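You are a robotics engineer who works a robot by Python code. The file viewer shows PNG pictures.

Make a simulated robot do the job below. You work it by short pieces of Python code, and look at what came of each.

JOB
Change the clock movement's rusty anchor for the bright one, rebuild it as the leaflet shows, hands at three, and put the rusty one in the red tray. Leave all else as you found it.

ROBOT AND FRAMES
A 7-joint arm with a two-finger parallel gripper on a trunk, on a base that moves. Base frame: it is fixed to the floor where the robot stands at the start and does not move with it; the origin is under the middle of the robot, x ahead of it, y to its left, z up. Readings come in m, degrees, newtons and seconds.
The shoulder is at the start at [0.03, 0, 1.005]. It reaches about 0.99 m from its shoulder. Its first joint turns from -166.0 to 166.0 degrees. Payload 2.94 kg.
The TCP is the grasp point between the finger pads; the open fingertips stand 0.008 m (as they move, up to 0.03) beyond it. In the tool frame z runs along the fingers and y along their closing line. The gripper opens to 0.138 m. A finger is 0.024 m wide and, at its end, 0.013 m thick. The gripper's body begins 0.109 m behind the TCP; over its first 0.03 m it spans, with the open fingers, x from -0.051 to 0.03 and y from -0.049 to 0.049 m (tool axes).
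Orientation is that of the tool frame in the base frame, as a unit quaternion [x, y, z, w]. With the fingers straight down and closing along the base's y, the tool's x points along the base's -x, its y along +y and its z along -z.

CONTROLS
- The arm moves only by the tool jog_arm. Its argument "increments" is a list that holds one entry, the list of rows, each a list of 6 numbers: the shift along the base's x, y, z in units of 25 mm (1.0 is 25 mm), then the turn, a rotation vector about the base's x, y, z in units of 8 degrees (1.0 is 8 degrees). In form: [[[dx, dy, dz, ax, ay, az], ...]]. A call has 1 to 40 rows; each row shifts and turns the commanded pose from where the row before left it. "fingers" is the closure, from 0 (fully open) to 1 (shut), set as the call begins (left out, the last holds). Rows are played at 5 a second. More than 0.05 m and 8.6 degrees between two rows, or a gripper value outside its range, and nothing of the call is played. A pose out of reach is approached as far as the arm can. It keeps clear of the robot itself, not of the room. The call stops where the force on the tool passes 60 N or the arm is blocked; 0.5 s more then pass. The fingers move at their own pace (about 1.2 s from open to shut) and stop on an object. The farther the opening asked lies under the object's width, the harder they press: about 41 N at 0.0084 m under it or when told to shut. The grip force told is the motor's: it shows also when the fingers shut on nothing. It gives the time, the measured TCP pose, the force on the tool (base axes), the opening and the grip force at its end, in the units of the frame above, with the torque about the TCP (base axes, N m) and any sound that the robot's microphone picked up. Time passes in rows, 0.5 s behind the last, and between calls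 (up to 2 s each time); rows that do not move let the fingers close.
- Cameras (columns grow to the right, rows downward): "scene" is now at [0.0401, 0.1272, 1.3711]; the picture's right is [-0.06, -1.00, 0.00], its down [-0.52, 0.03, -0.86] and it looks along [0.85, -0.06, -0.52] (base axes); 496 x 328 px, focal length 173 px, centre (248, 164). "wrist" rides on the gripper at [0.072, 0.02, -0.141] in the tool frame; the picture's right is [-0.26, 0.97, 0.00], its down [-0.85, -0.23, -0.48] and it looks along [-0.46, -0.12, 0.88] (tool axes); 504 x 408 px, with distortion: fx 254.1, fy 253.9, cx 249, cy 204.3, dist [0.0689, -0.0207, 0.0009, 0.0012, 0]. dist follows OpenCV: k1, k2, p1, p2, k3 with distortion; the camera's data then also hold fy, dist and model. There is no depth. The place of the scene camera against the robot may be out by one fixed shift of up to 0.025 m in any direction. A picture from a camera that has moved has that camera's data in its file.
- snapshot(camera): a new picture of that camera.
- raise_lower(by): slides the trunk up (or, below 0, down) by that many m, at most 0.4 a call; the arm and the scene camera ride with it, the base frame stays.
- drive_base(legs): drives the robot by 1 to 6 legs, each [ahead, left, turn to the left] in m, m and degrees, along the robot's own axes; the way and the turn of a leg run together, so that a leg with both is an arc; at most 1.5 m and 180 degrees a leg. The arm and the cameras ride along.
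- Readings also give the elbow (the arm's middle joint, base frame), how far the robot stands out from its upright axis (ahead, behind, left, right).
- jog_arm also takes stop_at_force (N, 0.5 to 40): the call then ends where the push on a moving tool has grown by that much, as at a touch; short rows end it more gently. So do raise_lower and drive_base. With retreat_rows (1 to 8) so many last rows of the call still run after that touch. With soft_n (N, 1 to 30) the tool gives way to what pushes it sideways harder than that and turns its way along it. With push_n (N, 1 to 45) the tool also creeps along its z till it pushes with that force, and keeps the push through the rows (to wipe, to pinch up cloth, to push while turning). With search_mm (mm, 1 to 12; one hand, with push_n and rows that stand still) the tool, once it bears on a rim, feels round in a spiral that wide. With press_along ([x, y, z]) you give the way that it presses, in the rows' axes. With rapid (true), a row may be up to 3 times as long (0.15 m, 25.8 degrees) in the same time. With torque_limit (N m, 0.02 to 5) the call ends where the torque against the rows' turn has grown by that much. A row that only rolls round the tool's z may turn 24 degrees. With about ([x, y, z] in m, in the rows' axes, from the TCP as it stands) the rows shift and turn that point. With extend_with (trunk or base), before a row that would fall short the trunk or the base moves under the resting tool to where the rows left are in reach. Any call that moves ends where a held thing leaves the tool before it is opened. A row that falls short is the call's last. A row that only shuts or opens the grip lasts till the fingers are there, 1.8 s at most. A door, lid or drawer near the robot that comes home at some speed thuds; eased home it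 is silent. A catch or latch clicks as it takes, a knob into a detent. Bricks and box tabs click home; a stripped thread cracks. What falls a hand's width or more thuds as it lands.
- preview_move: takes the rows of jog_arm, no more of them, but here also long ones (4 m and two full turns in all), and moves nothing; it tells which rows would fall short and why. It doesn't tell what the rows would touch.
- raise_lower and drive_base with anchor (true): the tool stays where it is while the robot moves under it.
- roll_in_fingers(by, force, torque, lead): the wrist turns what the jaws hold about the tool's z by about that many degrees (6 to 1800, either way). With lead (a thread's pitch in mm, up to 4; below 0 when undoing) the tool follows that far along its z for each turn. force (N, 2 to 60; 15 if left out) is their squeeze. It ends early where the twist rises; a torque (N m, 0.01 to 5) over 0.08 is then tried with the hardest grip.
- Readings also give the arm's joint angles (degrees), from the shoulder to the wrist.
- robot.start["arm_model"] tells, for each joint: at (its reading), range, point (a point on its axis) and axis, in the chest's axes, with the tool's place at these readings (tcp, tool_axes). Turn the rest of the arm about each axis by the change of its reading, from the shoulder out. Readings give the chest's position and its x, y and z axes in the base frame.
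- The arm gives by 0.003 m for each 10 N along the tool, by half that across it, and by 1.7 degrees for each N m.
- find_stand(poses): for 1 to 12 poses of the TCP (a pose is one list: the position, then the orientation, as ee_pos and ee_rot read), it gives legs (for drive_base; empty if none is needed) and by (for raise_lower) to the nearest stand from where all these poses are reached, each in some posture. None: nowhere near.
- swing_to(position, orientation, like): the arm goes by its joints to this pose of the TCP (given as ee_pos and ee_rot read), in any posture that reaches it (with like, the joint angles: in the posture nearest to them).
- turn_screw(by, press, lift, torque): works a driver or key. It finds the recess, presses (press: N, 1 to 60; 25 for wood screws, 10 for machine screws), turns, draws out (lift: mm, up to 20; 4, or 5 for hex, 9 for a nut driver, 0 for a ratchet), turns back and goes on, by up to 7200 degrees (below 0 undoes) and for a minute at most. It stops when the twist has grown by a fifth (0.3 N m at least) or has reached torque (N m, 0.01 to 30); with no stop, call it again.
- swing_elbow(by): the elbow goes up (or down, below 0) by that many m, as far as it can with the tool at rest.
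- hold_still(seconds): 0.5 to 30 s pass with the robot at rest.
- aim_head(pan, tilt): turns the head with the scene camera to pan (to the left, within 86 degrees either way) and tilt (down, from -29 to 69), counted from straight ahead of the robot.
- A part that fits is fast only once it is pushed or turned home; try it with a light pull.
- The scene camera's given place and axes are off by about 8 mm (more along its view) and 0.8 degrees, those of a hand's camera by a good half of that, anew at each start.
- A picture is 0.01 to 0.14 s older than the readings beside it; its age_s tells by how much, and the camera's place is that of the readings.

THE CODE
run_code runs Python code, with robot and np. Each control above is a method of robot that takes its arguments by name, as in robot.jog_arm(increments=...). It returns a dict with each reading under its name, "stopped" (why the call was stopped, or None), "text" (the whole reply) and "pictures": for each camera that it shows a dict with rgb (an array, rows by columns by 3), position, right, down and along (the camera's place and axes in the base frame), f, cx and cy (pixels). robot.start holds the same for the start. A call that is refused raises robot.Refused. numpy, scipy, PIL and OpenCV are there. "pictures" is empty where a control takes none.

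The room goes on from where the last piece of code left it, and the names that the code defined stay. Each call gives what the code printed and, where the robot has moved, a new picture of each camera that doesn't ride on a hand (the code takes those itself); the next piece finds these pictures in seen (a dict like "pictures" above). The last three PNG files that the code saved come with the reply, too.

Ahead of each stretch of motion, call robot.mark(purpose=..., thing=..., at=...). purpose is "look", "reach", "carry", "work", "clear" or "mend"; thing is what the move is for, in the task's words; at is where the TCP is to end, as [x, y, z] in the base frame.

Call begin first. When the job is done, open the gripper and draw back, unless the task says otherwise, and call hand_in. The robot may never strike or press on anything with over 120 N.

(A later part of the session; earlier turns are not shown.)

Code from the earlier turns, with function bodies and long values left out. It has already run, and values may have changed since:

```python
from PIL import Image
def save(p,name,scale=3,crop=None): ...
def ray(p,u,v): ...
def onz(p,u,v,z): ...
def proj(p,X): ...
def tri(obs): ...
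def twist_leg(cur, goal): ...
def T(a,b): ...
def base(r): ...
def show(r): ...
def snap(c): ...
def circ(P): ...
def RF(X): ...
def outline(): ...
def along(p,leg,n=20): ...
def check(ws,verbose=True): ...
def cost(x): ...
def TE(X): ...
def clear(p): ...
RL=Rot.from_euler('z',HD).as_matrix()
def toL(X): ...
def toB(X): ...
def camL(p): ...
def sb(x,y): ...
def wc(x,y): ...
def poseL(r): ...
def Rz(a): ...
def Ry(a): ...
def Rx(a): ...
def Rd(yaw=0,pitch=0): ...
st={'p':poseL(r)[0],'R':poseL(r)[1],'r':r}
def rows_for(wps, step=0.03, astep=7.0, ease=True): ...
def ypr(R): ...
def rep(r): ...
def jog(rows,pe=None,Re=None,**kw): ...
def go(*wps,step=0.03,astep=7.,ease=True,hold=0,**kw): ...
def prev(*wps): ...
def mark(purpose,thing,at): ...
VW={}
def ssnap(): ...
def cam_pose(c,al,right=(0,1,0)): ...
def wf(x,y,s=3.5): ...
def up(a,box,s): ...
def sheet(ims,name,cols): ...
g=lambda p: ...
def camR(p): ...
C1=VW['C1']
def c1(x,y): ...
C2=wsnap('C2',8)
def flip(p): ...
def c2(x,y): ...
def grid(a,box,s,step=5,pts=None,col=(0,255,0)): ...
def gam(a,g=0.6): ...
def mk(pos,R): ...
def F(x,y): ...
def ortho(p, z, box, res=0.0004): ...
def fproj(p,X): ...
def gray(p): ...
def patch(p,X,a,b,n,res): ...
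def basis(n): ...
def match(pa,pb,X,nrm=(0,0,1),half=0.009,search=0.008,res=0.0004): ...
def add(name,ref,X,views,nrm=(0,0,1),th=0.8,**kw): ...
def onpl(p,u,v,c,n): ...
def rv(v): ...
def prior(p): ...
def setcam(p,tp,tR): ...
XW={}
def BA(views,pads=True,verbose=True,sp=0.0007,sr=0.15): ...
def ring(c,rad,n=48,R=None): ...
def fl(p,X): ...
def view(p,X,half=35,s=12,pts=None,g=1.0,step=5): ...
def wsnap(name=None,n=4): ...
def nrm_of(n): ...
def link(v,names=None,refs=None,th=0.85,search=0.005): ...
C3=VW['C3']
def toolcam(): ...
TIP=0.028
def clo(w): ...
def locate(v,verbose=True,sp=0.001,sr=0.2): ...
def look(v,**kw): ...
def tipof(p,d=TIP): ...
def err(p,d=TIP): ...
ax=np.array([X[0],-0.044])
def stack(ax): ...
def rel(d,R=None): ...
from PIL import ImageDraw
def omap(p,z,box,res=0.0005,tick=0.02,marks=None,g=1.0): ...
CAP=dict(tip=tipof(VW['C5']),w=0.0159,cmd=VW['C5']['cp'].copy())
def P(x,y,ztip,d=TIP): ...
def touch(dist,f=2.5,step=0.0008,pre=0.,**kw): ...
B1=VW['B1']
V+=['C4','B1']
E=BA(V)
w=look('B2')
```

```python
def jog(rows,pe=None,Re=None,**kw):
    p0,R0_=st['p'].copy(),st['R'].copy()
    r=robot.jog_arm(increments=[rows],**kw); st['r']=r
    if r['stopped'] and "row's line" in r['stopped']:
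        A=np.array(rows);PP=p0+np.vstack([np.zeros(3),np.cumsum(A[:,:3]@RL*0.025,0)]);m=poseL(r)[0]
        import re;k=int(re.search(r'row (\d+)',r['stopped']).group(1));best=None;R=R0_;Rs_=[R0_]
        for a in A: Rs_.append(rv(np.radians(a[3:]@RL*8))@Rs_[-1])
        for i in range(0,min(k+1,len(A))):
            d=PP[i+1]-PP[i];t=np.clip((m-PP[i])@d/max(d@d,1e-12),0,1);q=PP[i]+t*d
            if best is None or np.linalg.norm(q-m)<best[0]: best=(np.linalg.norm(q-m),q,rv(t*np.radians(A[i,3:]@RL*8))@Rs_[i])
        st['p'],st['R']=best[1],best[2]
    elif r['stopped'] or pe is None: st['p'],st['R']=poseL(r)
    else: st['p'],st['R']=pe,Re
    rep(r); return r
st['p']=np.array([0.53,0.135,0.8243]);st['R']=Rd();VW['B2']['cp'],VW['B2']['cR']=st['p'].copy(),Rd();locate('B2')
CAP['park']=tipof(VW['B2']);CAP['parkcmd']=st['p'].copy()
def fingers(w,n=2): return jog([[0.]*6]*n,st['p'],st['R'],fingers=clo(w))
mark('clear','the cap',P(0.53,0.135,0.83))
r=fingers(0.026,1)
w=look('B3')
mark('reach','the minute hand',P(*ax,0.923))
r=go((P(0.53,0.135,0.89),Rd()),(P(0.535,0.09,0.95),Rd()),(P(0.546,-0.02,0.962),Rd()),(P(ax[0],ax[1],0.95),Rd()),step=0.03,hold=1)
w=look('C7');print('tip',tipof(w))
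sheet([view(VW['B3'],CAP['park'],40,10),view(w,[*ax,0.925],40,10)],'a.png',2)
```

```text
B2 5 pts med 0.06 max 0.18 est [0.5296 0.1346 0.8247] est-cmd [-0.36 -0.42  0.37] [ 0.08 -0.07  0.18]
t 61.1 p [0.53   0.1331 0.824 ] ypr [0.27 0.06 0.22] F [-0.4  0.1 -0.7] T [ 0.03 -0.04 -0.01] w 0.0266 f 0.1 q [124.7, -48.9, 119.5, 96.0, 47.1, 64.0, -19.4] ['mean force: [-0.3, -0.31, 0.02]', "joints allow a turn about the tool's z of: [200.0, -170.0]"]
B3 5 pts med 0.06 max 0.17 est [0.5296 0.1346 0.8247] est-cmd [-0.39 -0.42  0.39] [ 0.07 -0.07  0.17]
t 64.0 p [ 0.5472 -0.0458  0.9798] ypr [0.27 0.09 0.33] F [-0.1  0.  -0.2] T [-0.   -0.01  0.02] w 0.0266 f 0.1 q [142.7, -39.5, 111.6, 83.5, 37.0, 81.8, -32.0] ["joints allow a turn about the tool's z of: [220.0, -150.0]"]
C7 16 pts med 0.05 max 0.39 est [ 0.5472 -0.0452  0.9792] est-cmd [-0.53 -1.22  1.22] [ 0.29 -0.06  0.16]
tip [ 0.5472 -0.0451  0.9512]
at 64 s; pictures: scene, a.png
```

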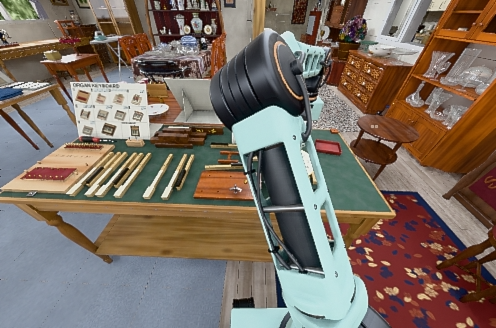

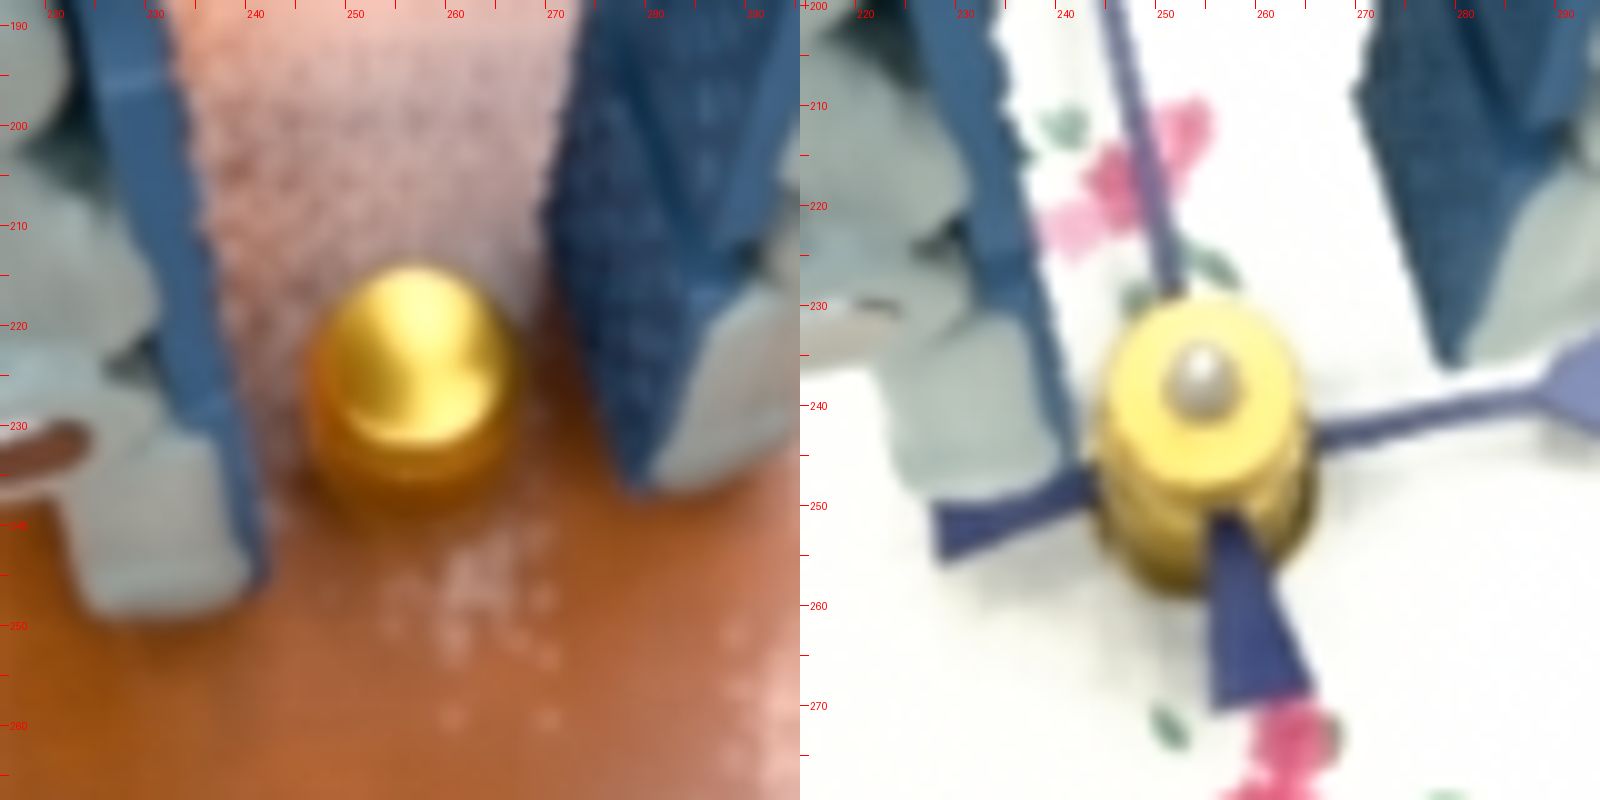

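```python
def aim(target,p=None,d=TIP,R=None,k=1.0):
    # commanded TCP so that the true tip lands on target
    p=p or w; R=st['R'] if R is None else R
    return np.array(target,float)-R[:,2]*d-k*err(p,d)
r=go((aim([*ax,0.9228],k=0.7),Rd()),step=0.012,hold=1,fingers=clo(0.023))
w=look('C8');print('tip',tipof(w))
sheet([view(w,[*ax,0.925],40,10,[ring([*ax,0.9295],0.0075,24)]),omap(VW['C7'],0.922,(0.51,0.64,-0.11,0.02),0.0002,0.01)],'a.png',2)
```

```text
t 65.1 p [ 0.5482 -0.0455  0.9486] ypr [0.27 0.09 0.33] F [0.4 0.6 0.6] T [0.01 0.02 0.03] w 0.0231 f 0.3 q [142.5, -41.1, 112.6, 86.5, 38.6, 78.3, -33.2] ["joints allow a turn about the tool's z of: [220.0, -150.0]"]
C8 13 pts med 0.06 max 0.52 est [ 0.5478 -0.0441  0.9502] est-cmd [-0.3  -0.89  0.21] [ 0.28 -0.03  0.18]
tip [ 0.5478 -0.044   0.9222]
at 65 s; pictures: scene, a.png
```

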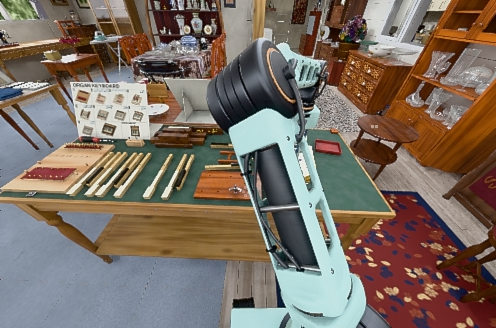

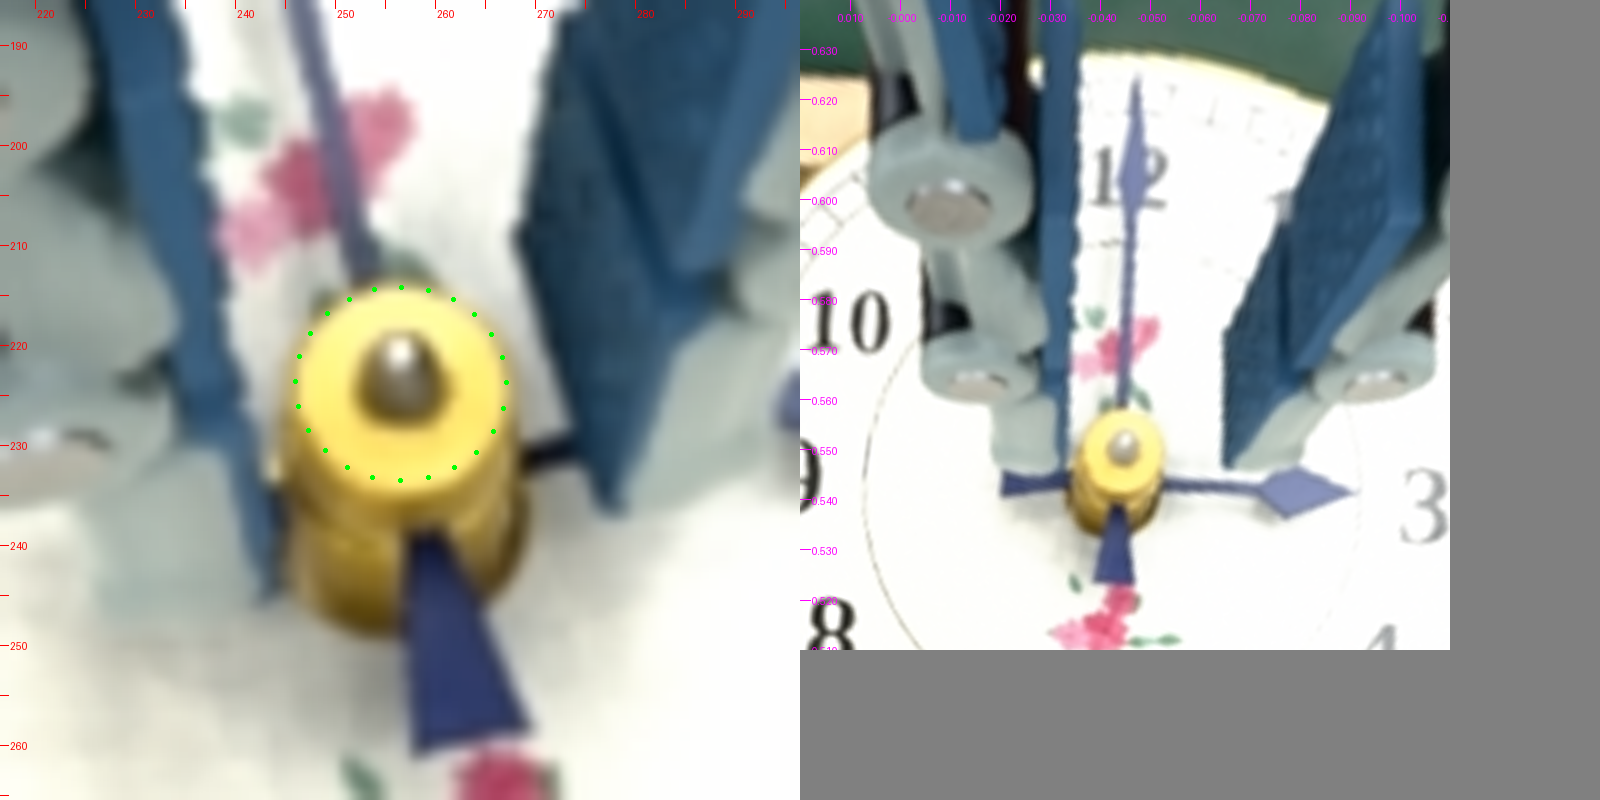

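```python
r=fingers(0.0105,2)
w=look('C9');print('tip',tipof(w));MIN=dict(tip=tipof(w),R=w['eR'].copy(),w=r['grip_width'],cmd=st['p'].copy())
mark('work','pull the minute hand off',st['p']+[0,0,0.02])
r=go(rel([0,0,0.005]),step=0.0017,ease=False,stop_at_force=12)
if not r['stopped']:
    r=go(rel([0,0,0.020]),step=0.005,ease=False,stop_at_force=8)
w=look('C10');print('tip',tipof(w))
sheet([view(VW[n],[*ax,0.925],60,7) for n in ('C9','C10')],'a.png',2)
```

```text
t 66.1 p [ 0.5482 -0.0454  0.9486] ypr [ 0.16 -0.06 -0.22] F [0.3 0.2 0.6] T [ 0.01 -0.02  0.01] w 0.0163 f 20.1 q [142.1, -41.2, 112.4, 86.6, 38.3, 78.1, -32.9] ['mean force: [0.07, 0.21, 0.02]', "joints allow a turn about the tool's z of: [220.0, -150.0]"]
C9 13 pts med 0.05 max 0.29 est [ 0.5478 -0.044   0.9501] est-cmd [-0.21 -0.77  0.16] [-0.23 -0.01  0.18]
tip [ 0.5479 -0.0441  0.9221]
t 67.2 p [ 0.5474 -0.0434  0.9545] ypr [ 0.16 -0.06 -0.22] F [-0.6  0.7 -0.5] T [ 0.01 -0.    0.03] w 0.0163 f 19.2 q [142.1, -40.9, 112.1, 86.1, 38.1, 78.7, -32.7] ["joints allow a turn about the tool's z of: [220.0, -150.0]"]
t 68.4 p [ 0.5471 -0.0427  0.9749] ypr [ 0.16 -0.06 -0.22] F [-0.1  0.   0.5] T [0.   0.02 0.03] w 0.0163 f 19.5 q [142.1, -40.0, 111.2, 83.9, 37.2, 81.3, -31.9] ["joints allow a turn about the tool's z of: [220.0, -150.0]"]
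C10 16 pts med 0.08 max 0.31 est [ 0.5477 -0.0436  0.9757] est-cmd [-0.37 -0.35  0.71] [-0.23 -0.11  0.18]
tip [ 0.5477 -0.0437  0.9477]
at 68 s; pictures: scene, a.png
```

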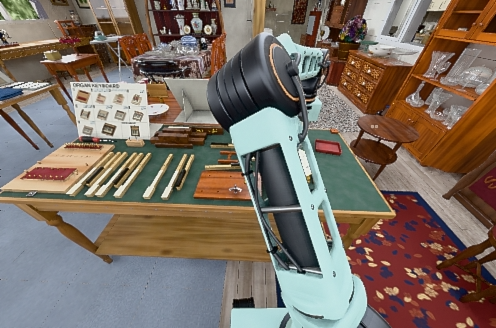

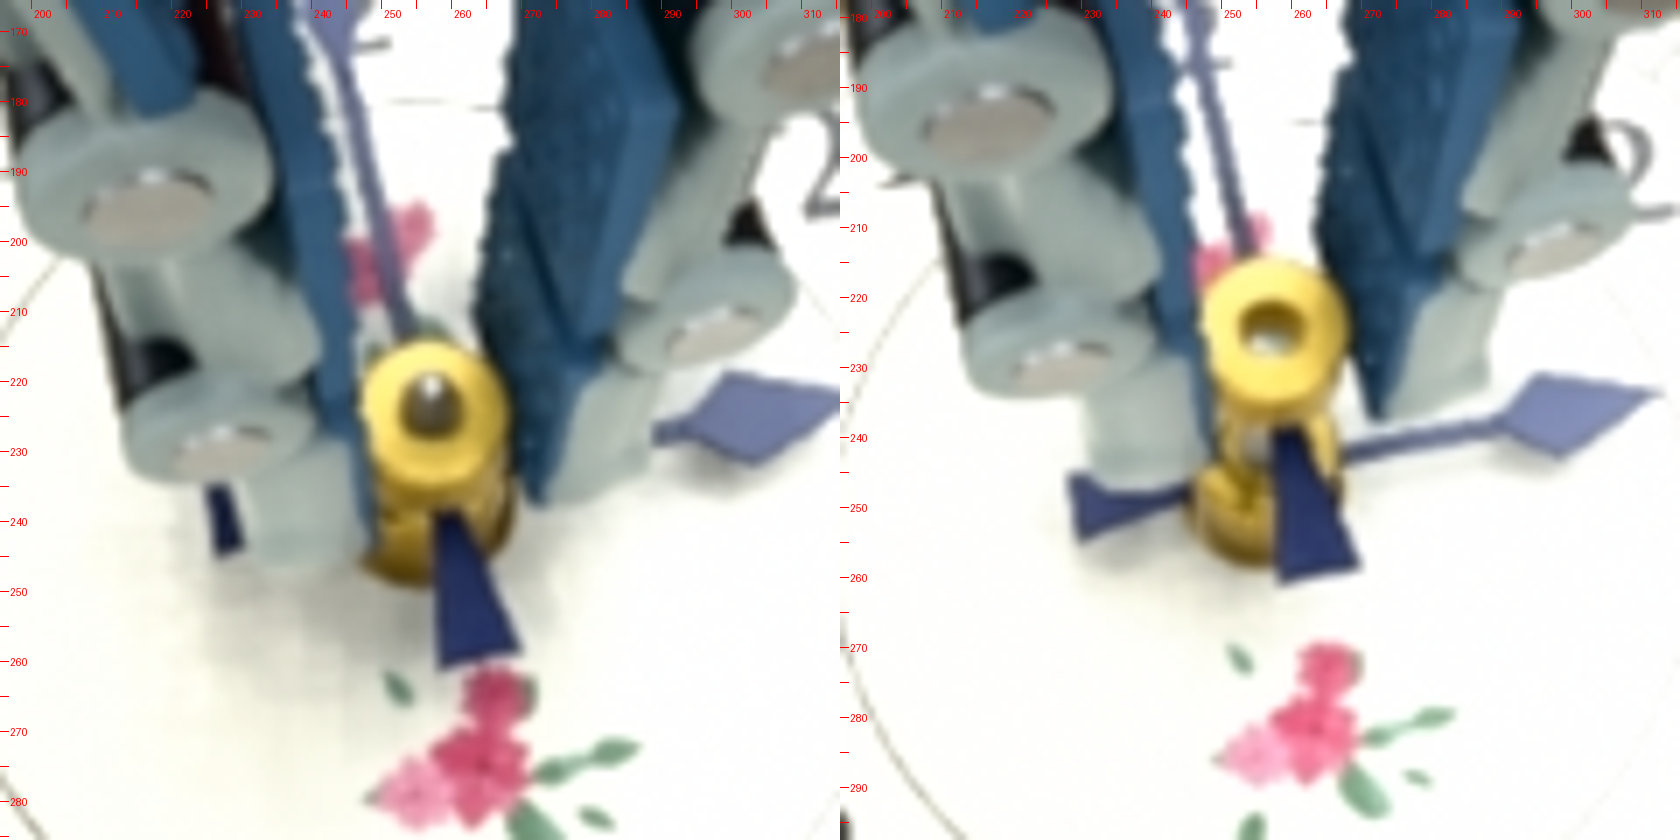

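```python
print('elbow',toL(st['r']['elbow']))
mark('carry','the minute hand to the board',P(0.505,0.285,0.7957))
r=go((P(0.546,-0.03,0.962),Rd()),(P(0.53,0.10,0.955),Rd()),(P(0.507,0.27,0.88),Rd()),(P(0.505,0.285,0.84),Rd()),(P(0.505,0.285,0.801),Rd()),step=0.03,hold=1)
print('elbow',toL(st['r']['elbow']))
w=look('B4');print('tip',tipof(w))
if abs(tipof(w)[2]-0.801)<0.002:
    r=touch(0.009,pre=0.002)
    w=look('B5');print('tip',tipof(w))
save(flip(w),'a.png',3.5)
```

```text
elbow [0.2387 0.1224 1.2726]
t 72.5 p [0.5044 0.2839 0.8278] ypr [0.16 0.14 0.08] F [ 0.3 -0.1 -0.6] T [ 0.02 -0.01  0.01] w 0.0163 f 19.6 q [112.2, -53.0, 119.5, 87.1, 48.4, 68.6, -1.3] ["joints allow a turn about the tool's z of: [180.0, -180.0]"]
elbow [0.1707 0.2644 1.2054]
B4 2 pts med 0.04 max 0.04 est [0.5047 0.2851 0.8292] est-cmd [-0.3   0.14  0.23] [-0.11 -0.11  0.14]
tip [0.5048 0.2851 0.8012]
t 74.6 p [0.5047 0.2852 0.823 ] ypr [0.16 0.14 0.08] F [-0.6  0.4  0.3] T [ 0.01 -0.04  0.05] w 0.0163 f 19.7 q [112.3, -53.4, 119.8, 87.4, 48.8, 68.1, -1.6] ["joints allow a turn about the tool's z of: [180.0, -180.0]", "stopped in row 8: the force on the tool changed by as much as was asked; the commanded pose now lies on the row's line, as far along as the tool got"]
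B5 2 pts med 0.03 max 0.04 est [0.5049 0.285  0.8238] est-cmd [-0.1  -0.01  0.84] [-0.12 -0.1   0.15]
tip [0.505  0.2849 0.7958]
at 75 s; pictures: scene, a.png
```

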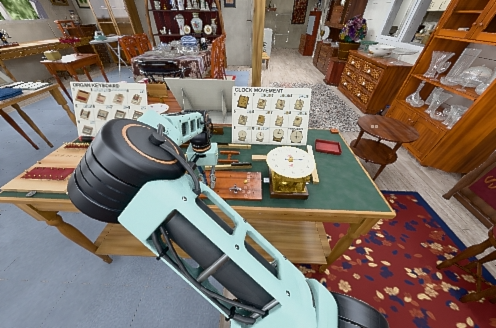

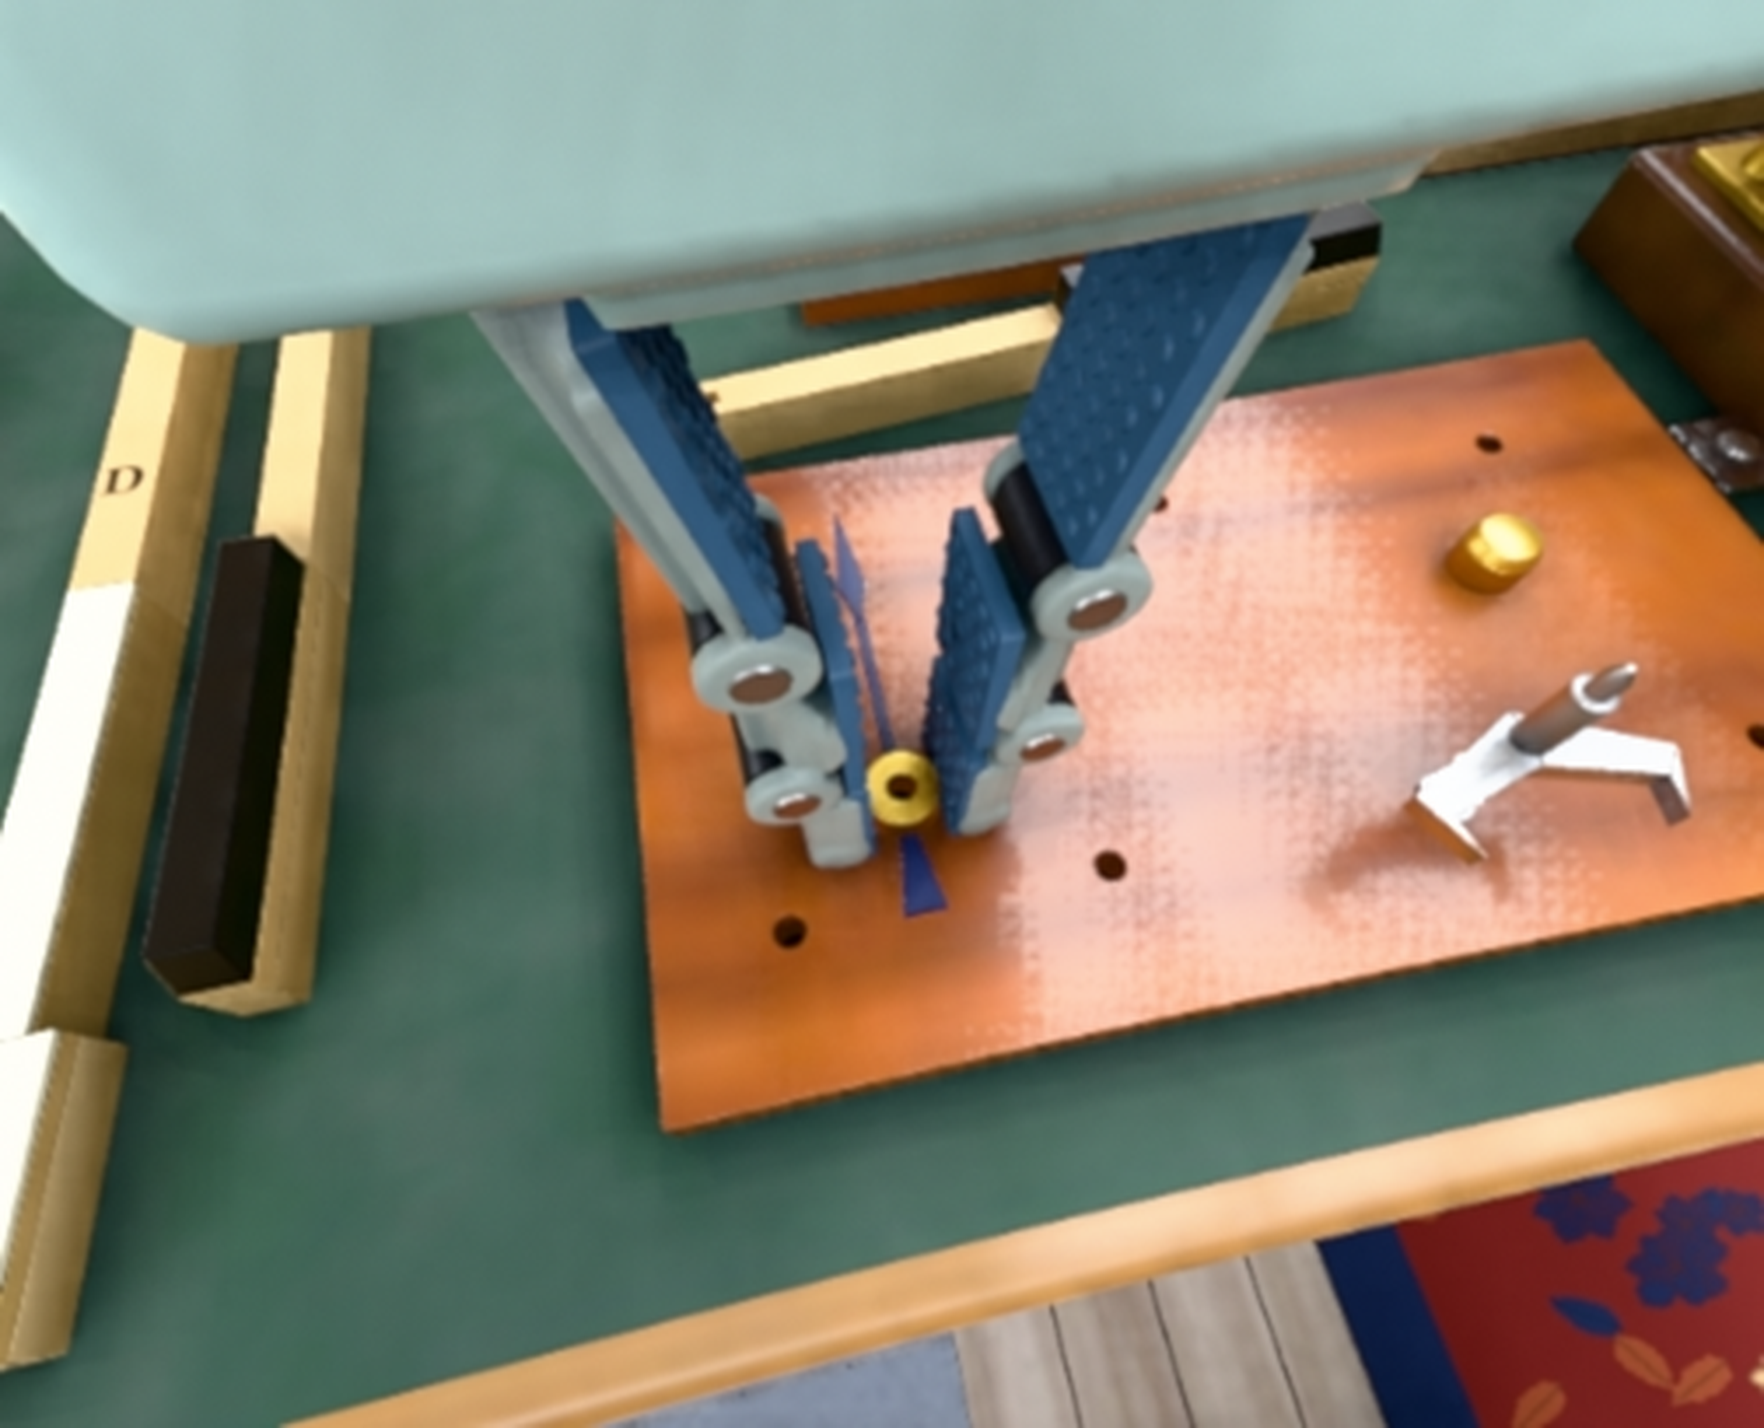

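```python
MIN['park']=tipof(w);MIN['parkcmd']=st['p'].copy()
print(add('h1','B5',onz(w,*wf(790,932),0.794),['W5','B4'],th=0.7,half=0.005))
mark('clear','the minute hand',P(0.505,0.285,0.84))
r=fingers(0.027,1)
w=look('B6')
mark('reach','the hour hand',P(*ax,0.913))
r=go((P(0.505,0.285,0.84),Rd()),(P(0.507,0.26,0.89),Rd(10)),(P(0.53,0.10,0.96),Rd(55)),(P(0.546,-0.025,0.962),Rd(88)),(P(ax[0],ax[1],0.948),Rd(90)),step=0.035,astep=8,hold=1)
w=look('C11');print('tip',tipof(w))
V+=['B4','C11'];E=BA(V,verbose=True);print({k:round(e,2) for k,e in E.items() if e>0.4})
save(flip(w),'a.png',3.5)
sheet([view(VW['B6'],MIN['park'],40,10),view(w,[*ax,0.925],40,10)],'b.png',2)
```

```text
['B5', 'W5', 'B4']
t 75.2 p [0.5047 0.285  0.8233] ypr [0.16 0.14 0.08] F [-0.   0.1  0.9] T [0. 0. 0.] w 0.0276 f 0.1 q [112.3, -53.4, 119.8, 87.4, 48.7, 68.1, -1.6] ['mean force: [0.16, -0.13, 0.27]', "joints allow a turn about the tool's z of: [180.0, -180.0]"]
B6 3 pts med 0.11 max 0.13 est [0.505  0.2847 0.8241] est-cmd [-0.04 -0.31  1.09] [ 0.01 -0.3   0.07]
t 78.8 p [ 0.5473 -0.0446  0.9766] ypr [90.27  0.14  0.21] F [ 1.   0.5 -0.1] T [-0.04 -0.   -0.01] w 0.0276 f 0.0 q [145.5, -36.2, 118.4, 83.3, 32.0, 79.7, -118.3] ["joints allow a turn about the tool's z of: [310.0, -60.0]"]
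C11 17 pts med 0.08 max 0.59 est [ 0.5479 -0.0454  0.9772] est-cmd [ 0.18 -1.42  1.16] [0.32 0.26 0.06]
tip [ 0.5478 -0.0453  0.9492]
HE [-1.73  1.17 -4.26  0.3   0.01 -0.53] +- [0.38 0.29 0.75 0.08 0.09 0.07] pads [-0.17 -0.48 -3.45 -3.28  0.61] +- [0.21 0.18 1.06 0.94 0.31]
W5 12 rms 0.05 est-cmd [ 0.67  0.16 -0.13] [-0.01 -0.02  0.08] read-cmd [0. 0. 0.] [0. 0. 0.]
L1 36 rms 0.03 est-cmd [-0.05  0.35 -0.68] [-0.02  0.08 -0.07] read-cmd [ 0.35  0.89 -1.94] [-0.01  0.2  -0.01]
L2 35 rms 0.03 est-cmd [-0.54  0.1  -0.72] [-0.01  0.1  -0.03] read-cmd [-0.48 -0.34 -0.94] [-0.01  0.2  -0.01]
C1 26 rms 0.07 est-cmd [-0.04  0.39 -0.5 ] [ 0.2  -0.08  0.15] read-cmd [ 0.28 -0.89 -0.9 ] [0.36 0.03 0.16]
C2 52 rms 0.05 est-cmd [-0.05 -0.42 -0.41] [ 0.13  0.04 -0.19] read-cmd [-0.62  0.33  0.  ] [ 0.15  0.1  -0.2 ]
C3 16 rms 0.05 est-cmd [-0.97 -0.1  -0.82] [-0.15  0.03  0.2 ] read-cmd [-0.69 -0.01 -1.7 ] [-0.08  0.14  0.38]
C4 13 rms 0.05 est-cmd [-0.4  -0.68 -0.27] [-0.1   0.03  0.19] read-cmd [ 0.32 -0.89 -1.27] [0.   0.   0.38]
B1 5 rms 0.04 est-cmd [ 0.72 -0.31 -0.2 ] [ 0.04 -0.02  0.14] read-cmd [ 0.06 -1.33 -0.3 ] [ 0.22 -0.06  0.27]
B4 3 rms 0.04 est-cmd [-0.01 -0.17 -0.2 ] [-0.03 -0.07  0.13] read-cmd [-0.62 -1.06 -1.2 ] [ 0.08 -0.14  0.16]
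C11 17 rms 0.10 est-cmd [-0.05 -0.88  0.87] [0.16 0.16 0.03] read-cmd [-0.39 -0.59  0.6 ] [0.14 0.22 0.27]
pads [ 0.8 -1.   0.7 -0.9 -0.7 -0.2 -0.3 -0.4 -0.7  1.1 -0.9  1.3  0.6  0.3
  0.5 -0.2]
{('n7', 'C11'): np.float64(0.45)}
at 79 s; pictures: scene, a.png, b.png
```

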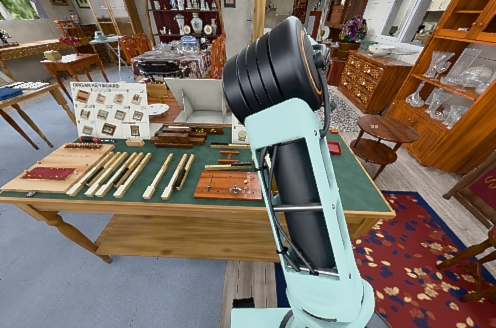

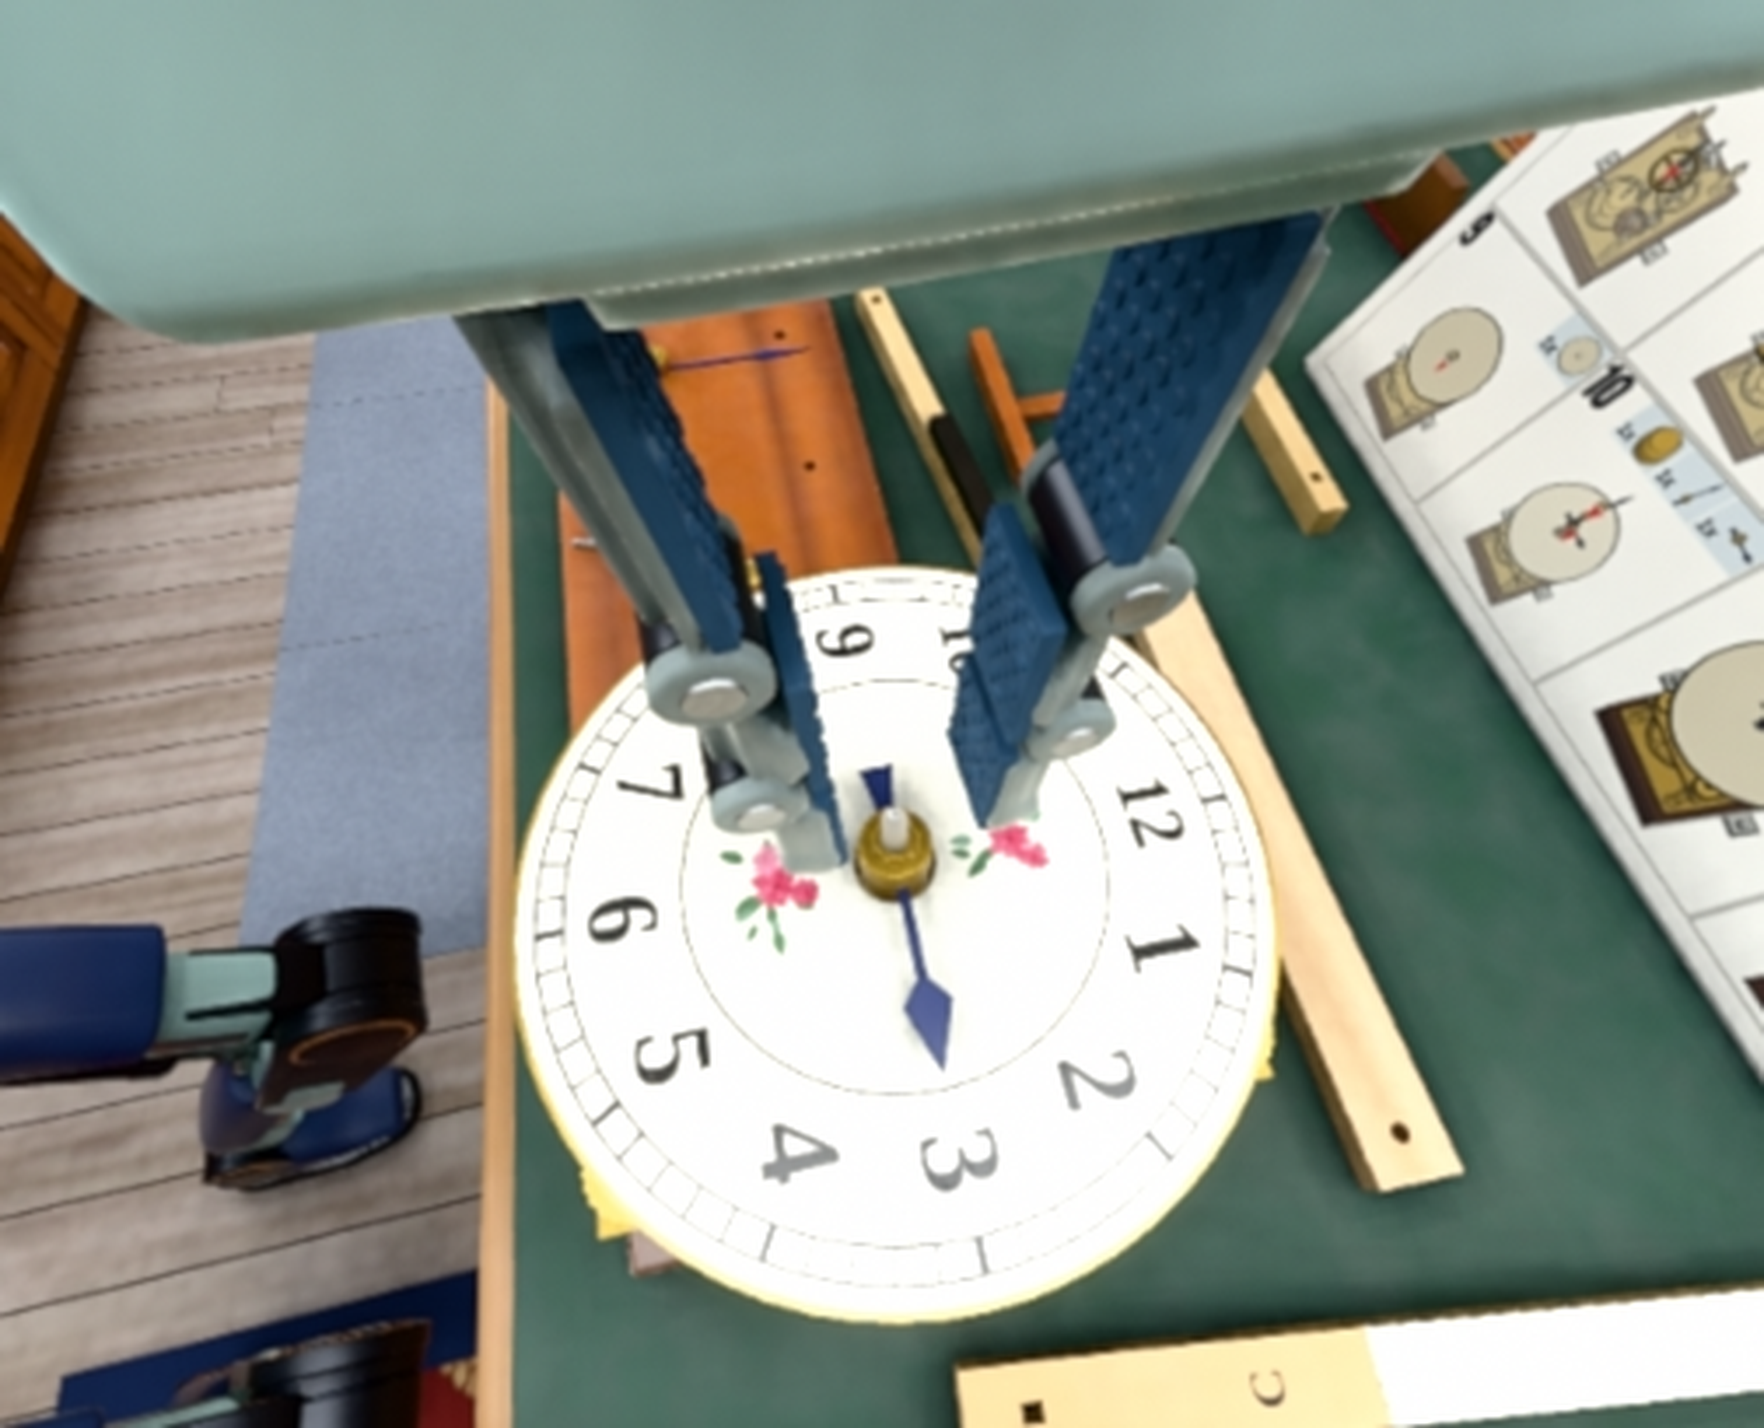

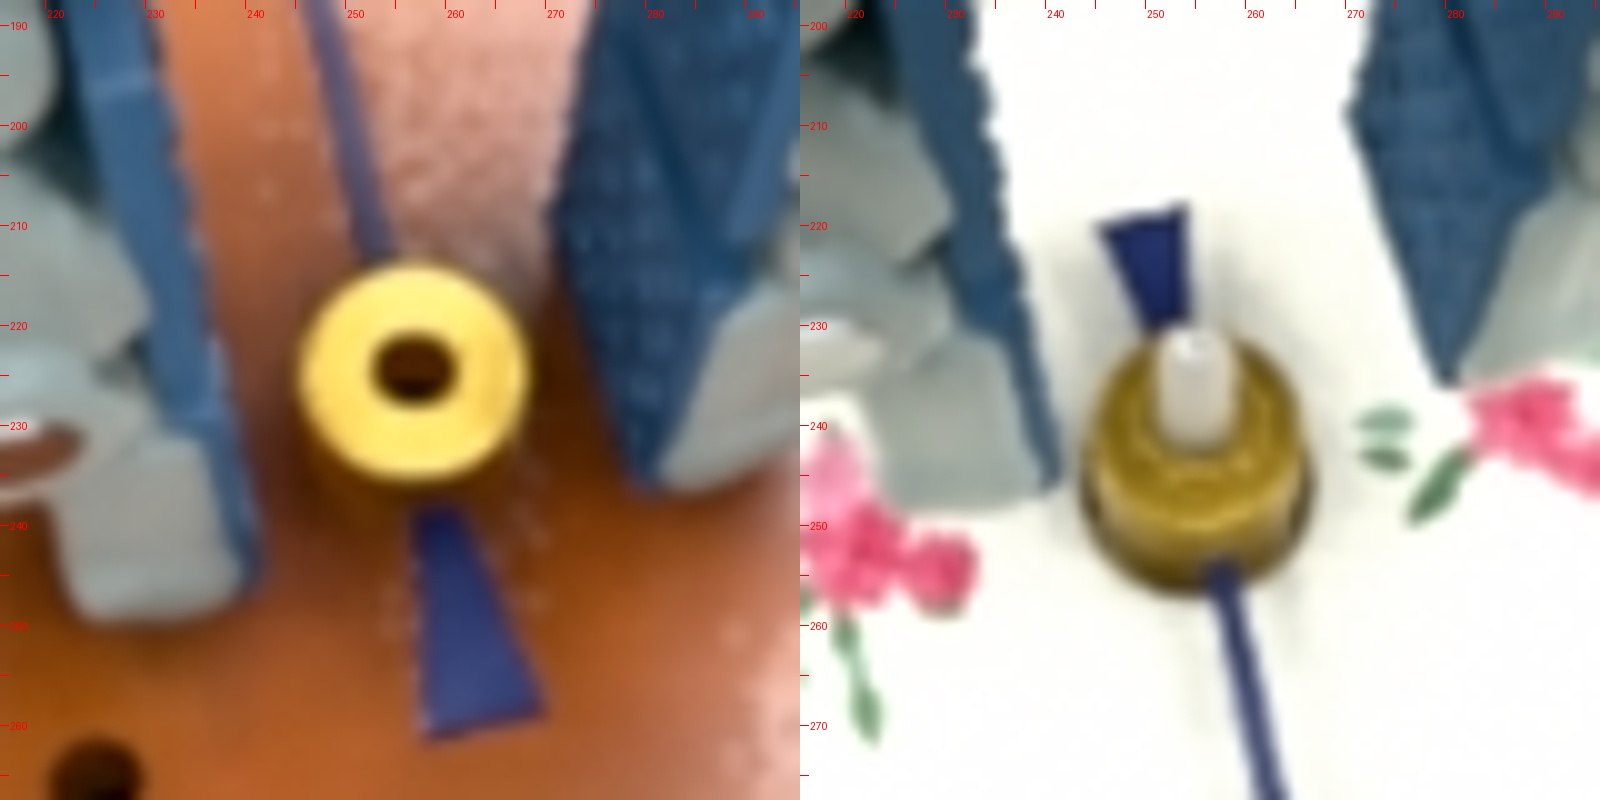

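```python
def reloc():
    for v in VW:
        if v not in V: locate(v,False)
reloc()
C11=VW['C11']
X,e=tri([(C1,*F(240+622/12-0.5,260+575/12-0.5)),(C2,*F(254.3,234.9)),(C3,*F(255.8,236.6))]);print('cap',X,e)
X,e=tri([(VW['C7'],*F(254.7,238.6)),(VW['C8'],*F(256.6,224.0))]);print('arbor',X,e)
for v,(x,y) in dict(C7=(254.8,238.7),C8=(256.5,224.0)).items(): print(v,onz(VW[v],*F(x,y),0.9293))
print([onz(C11,*F(255.0,240.3),z) for z in (0.919,0.920)])
print({n:XW[n] for n in ('n3','n9','n4','n10','h6','h4')})
sheet([view(VW[n],[*ax,0.925],30,13,[ring([*ax,0.9195],0.0088,24),ring([*ax,0.9195],0.003,12),ring([*ax,0.905],0.0105,24)]) for n in ('C2','C11')],'a.png',2)
```

```text
cap [ 0.5473 -0.0436  0.9417] [0.0006, 0.0002, 0.0003]
arbor [ 0.5443 -0.0429  0.9363] [0.0, 0.0]
C7 [ 0.5468 -0.0436  0.9293]
C8 [ 0.5473 -0.0437  0.9293]
[array([ 0.5469, -0.0436,  0.919 ]), array([ 0.5468, -0.0439,  0.92  ])]
{'n3': array([ 0.544 , -0.1118,  0.9046]), 'n9': array([0.5505, 0.0246, 0.9045]), 'n4': array([ 0.5103, -0.1009,  0.9047]), 'n10': array([0.5841, 0.0137, 0.9046]), 'h6': array([0.5689, 0.2006, 0.7936]), 'h4': array([0.4744, 0.103 , 0.7937])}
at 79 s; pictures: a.png
```

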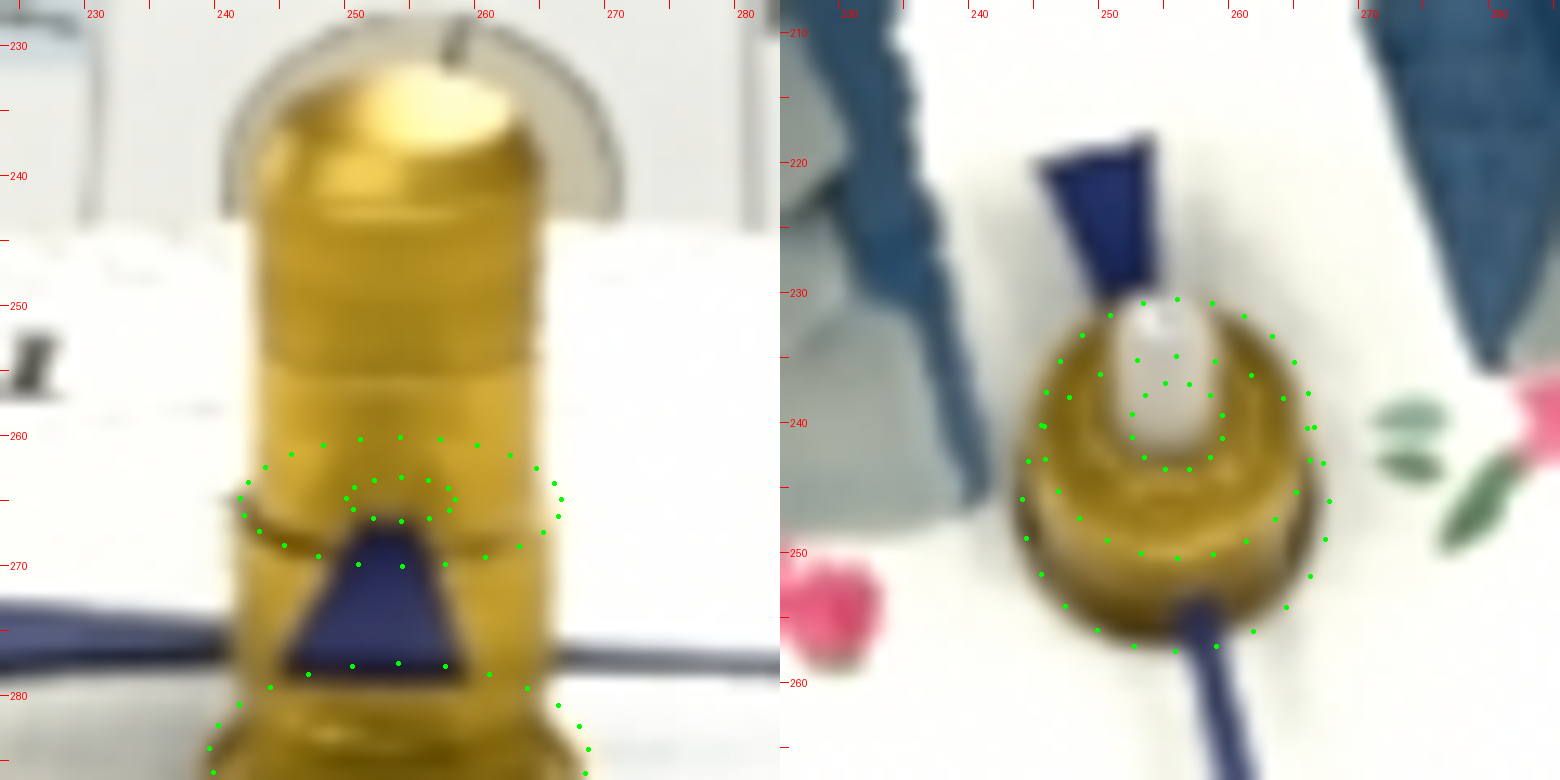

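```python
ax=np.array([0.5470,-0.0436]);w=C11
r=go((aim([*ax,0.9122],k=0.6),Rd(90)),step=0.012,hold=1,fingers=clo(0.025))
w=look('C12');t=tipof(w);print('tip',t)
d=np.array([*ax,0.9118])-t;print(d)
if np.linalg.norm(d)<0.002:
    r=go(rel(d),hold=1,fingers=clo(0.012))
    w=look('C13');print('tip',tipof(w))
    mark('work','pull the hour hand off',st['p']+[0,0,0.03])
    r=go(rel([0,0,0.005]),step=0.0017,ease=False,stop_at_force=12)
    if not r['stopped']:
        r=go(rel([0,0,0.028]),step=0.005,ease=False,stop_at_force=8)
    w=look('C14');print('tip',tipof(w))
    sheet([view(VW[n],[*ax,0.925],50,8) for n in ('C13','C14')],'a.png',2)
```

```text
t 80.6 p [ 0.5466 -0.0438  0.94  ] ypr [90.27  0.14  0.21] F [-0.   0.6  1.3] T [-0.01 -0.04 -0.01] w 0.0257 f 0.0 q [145.2, -38.0, 119.4, 87.4, 33.8, 74.9, -119.8] ["joints allow a turn about the tool's z of: [310.0, -60.0]"]
C12 12 pts med 0.07 max 0.49 est [ 0.547  -0.0444  0.94  ] est-cmd [-0.06 -1.25  0.34] [0.13 0.14 0.02]
tip [ 0.547  -0.0443  0.912 ]
[ 0.      0.0007 -0.0002]
t 81.7 p [ 0.5466 -0.0435  0.9399] ypr [90.27  0.14  0.21] F [ 0.2  0.1 -1.3] T [0.01 0.03 0.  ] w 0.018 f 19.5 q [145.1, -38.0, 119.4, 87.5, 33.8, 74.9, -119.8] ["joints allow a turn about the tool's z of: [310.0, -60.0]"]
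C13 11 pts med 0.08 max 0.50 est [ 0.5471 -0.0441  0.94  ] est-cmd [-0.04 -1.65  0.49] [0.13 0.15 0.01]
tip [ 0.547 -0.044  0.912]
t 82.7 p [ 0.547  -0.0425  0.9448] ypr [90.27  0.14  0.21] F [ 0.7  0.2 -0.6] T [ 0.03  0.01 -0.01] w 0.018 f 20.1 q [145.1, -37.7, 119.2, 86.9, 33.6, 75.6, -119.5] ["joints allow a turn about the tool's z of: [310.0, -60.0]"]
t 84.3 p [ 0.5463 -0.0446  0.9731] ypr [90.02  0.08  0.31] F [0.6 0.4 0.5] T [-0.01  0.    0.  ] w 0.018 f 19.9 q [144.9, -36.5, 117.9, 84.0, 32.4, 79.2, -118.5] ["joints allow a turn about the tool's z of: [310.0, -60.0]"]
C14 15 pts med 0.06 max 0.54 est [ 0.547  -0.0438  0.973 ] est-cmd [-0.09 -1.43  0.58] [ 0.07  0.15 -0.01]
tip [ 0.547  -0.0438  0.945 ]
at 84 s; pictures: scene, a.png
```

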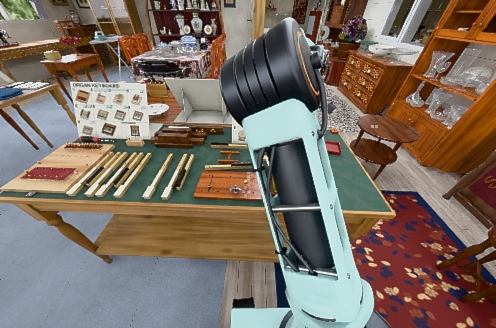

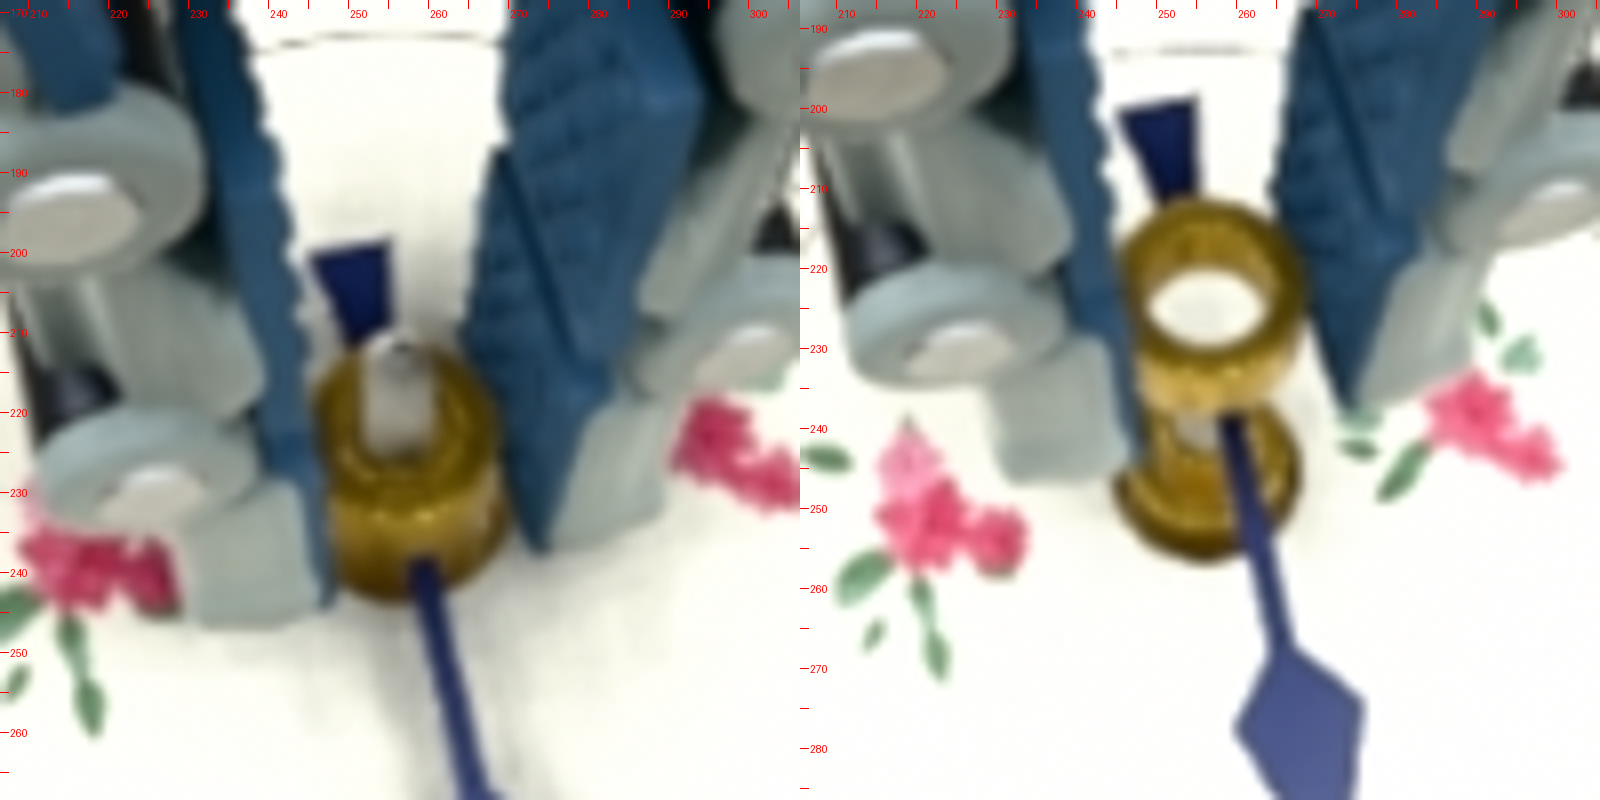

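```python
def park(x,y,zt,yaw,via,what,name,step=0.03,f=2.5):
    mark('carry',what,P(x,y,zt))
    r=go(*via,(P(x,y,zt+0.04),Rd(yaw)),(P(x,y,zt+0.0055),Rd(yaw)),step=step,hold=1)
    w=look(name+'a');dz=tipof(w)[2]-zt;print('above by',dz)
    r=touch(dz+0.004,f=f,pre=max(0,dz-0.003))
    w=look(name+'b');print('tip',tipof(w));return w
w=park(0.54,0.235,0.7952,90,[(P(0.546,-0.03,0.96),Rd(90)),(P(0.543,0.10,0.955),Rd(90)),(P(0.54,0.22,0.89),Rd(90))],'the hour hand to the board','HRp')
save(flip(w),'a.png',3.5)
```

```text
t 87.9 p [0.5396 0.234  0.8295] ypr [90.02  0.06 -0.1 ] F [-0.5  0.6  0. ] T [-0.02 -0.01  0.01] w 0.018 f 19.8 q [121.8, -50.9, 125.3, 85.1, 43.6, 66.8, -94.1] ["joints allow a turn about the tool's z of: [280.0, -90.0]"]
HRpa 3 pts med 0.05 max 0.05 est [0.5411 0.2336 0.8294] est-cmd [ 1.06 -1.39  0.66] [ 0.01 -0.04  0.06]
above by 0.006161049413811459
t 89.8 p [0.5399 0.2343 0.8241] ypr [90.02  0.06 -0.1 ] F [ 0.4 -0.2  0.4] T [ 0.02  0.01 -0.02] w 0.018 f 19.6 q [122.0, -51.3, 125.5, 85.2, 44.0, 66.3, -94.2] ["joints allow a turn about the tool's z of: [280.0, -90.0]", "stopped in row 7: the force on the tool changed by as much as was asked; the commanded pose now lies on the row's line, as far along as the tool got"]
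HRpb 3 pts med 0.04 max 0.05 est [0.5411 0.2339 0.8237] est-cmd [ 1.12 -1.13 -0.39] [-0.01 -0.06  0.06]
tip [0.5412 0.2339 0.7957]
at 90 s; pictures: scene, a.png
```

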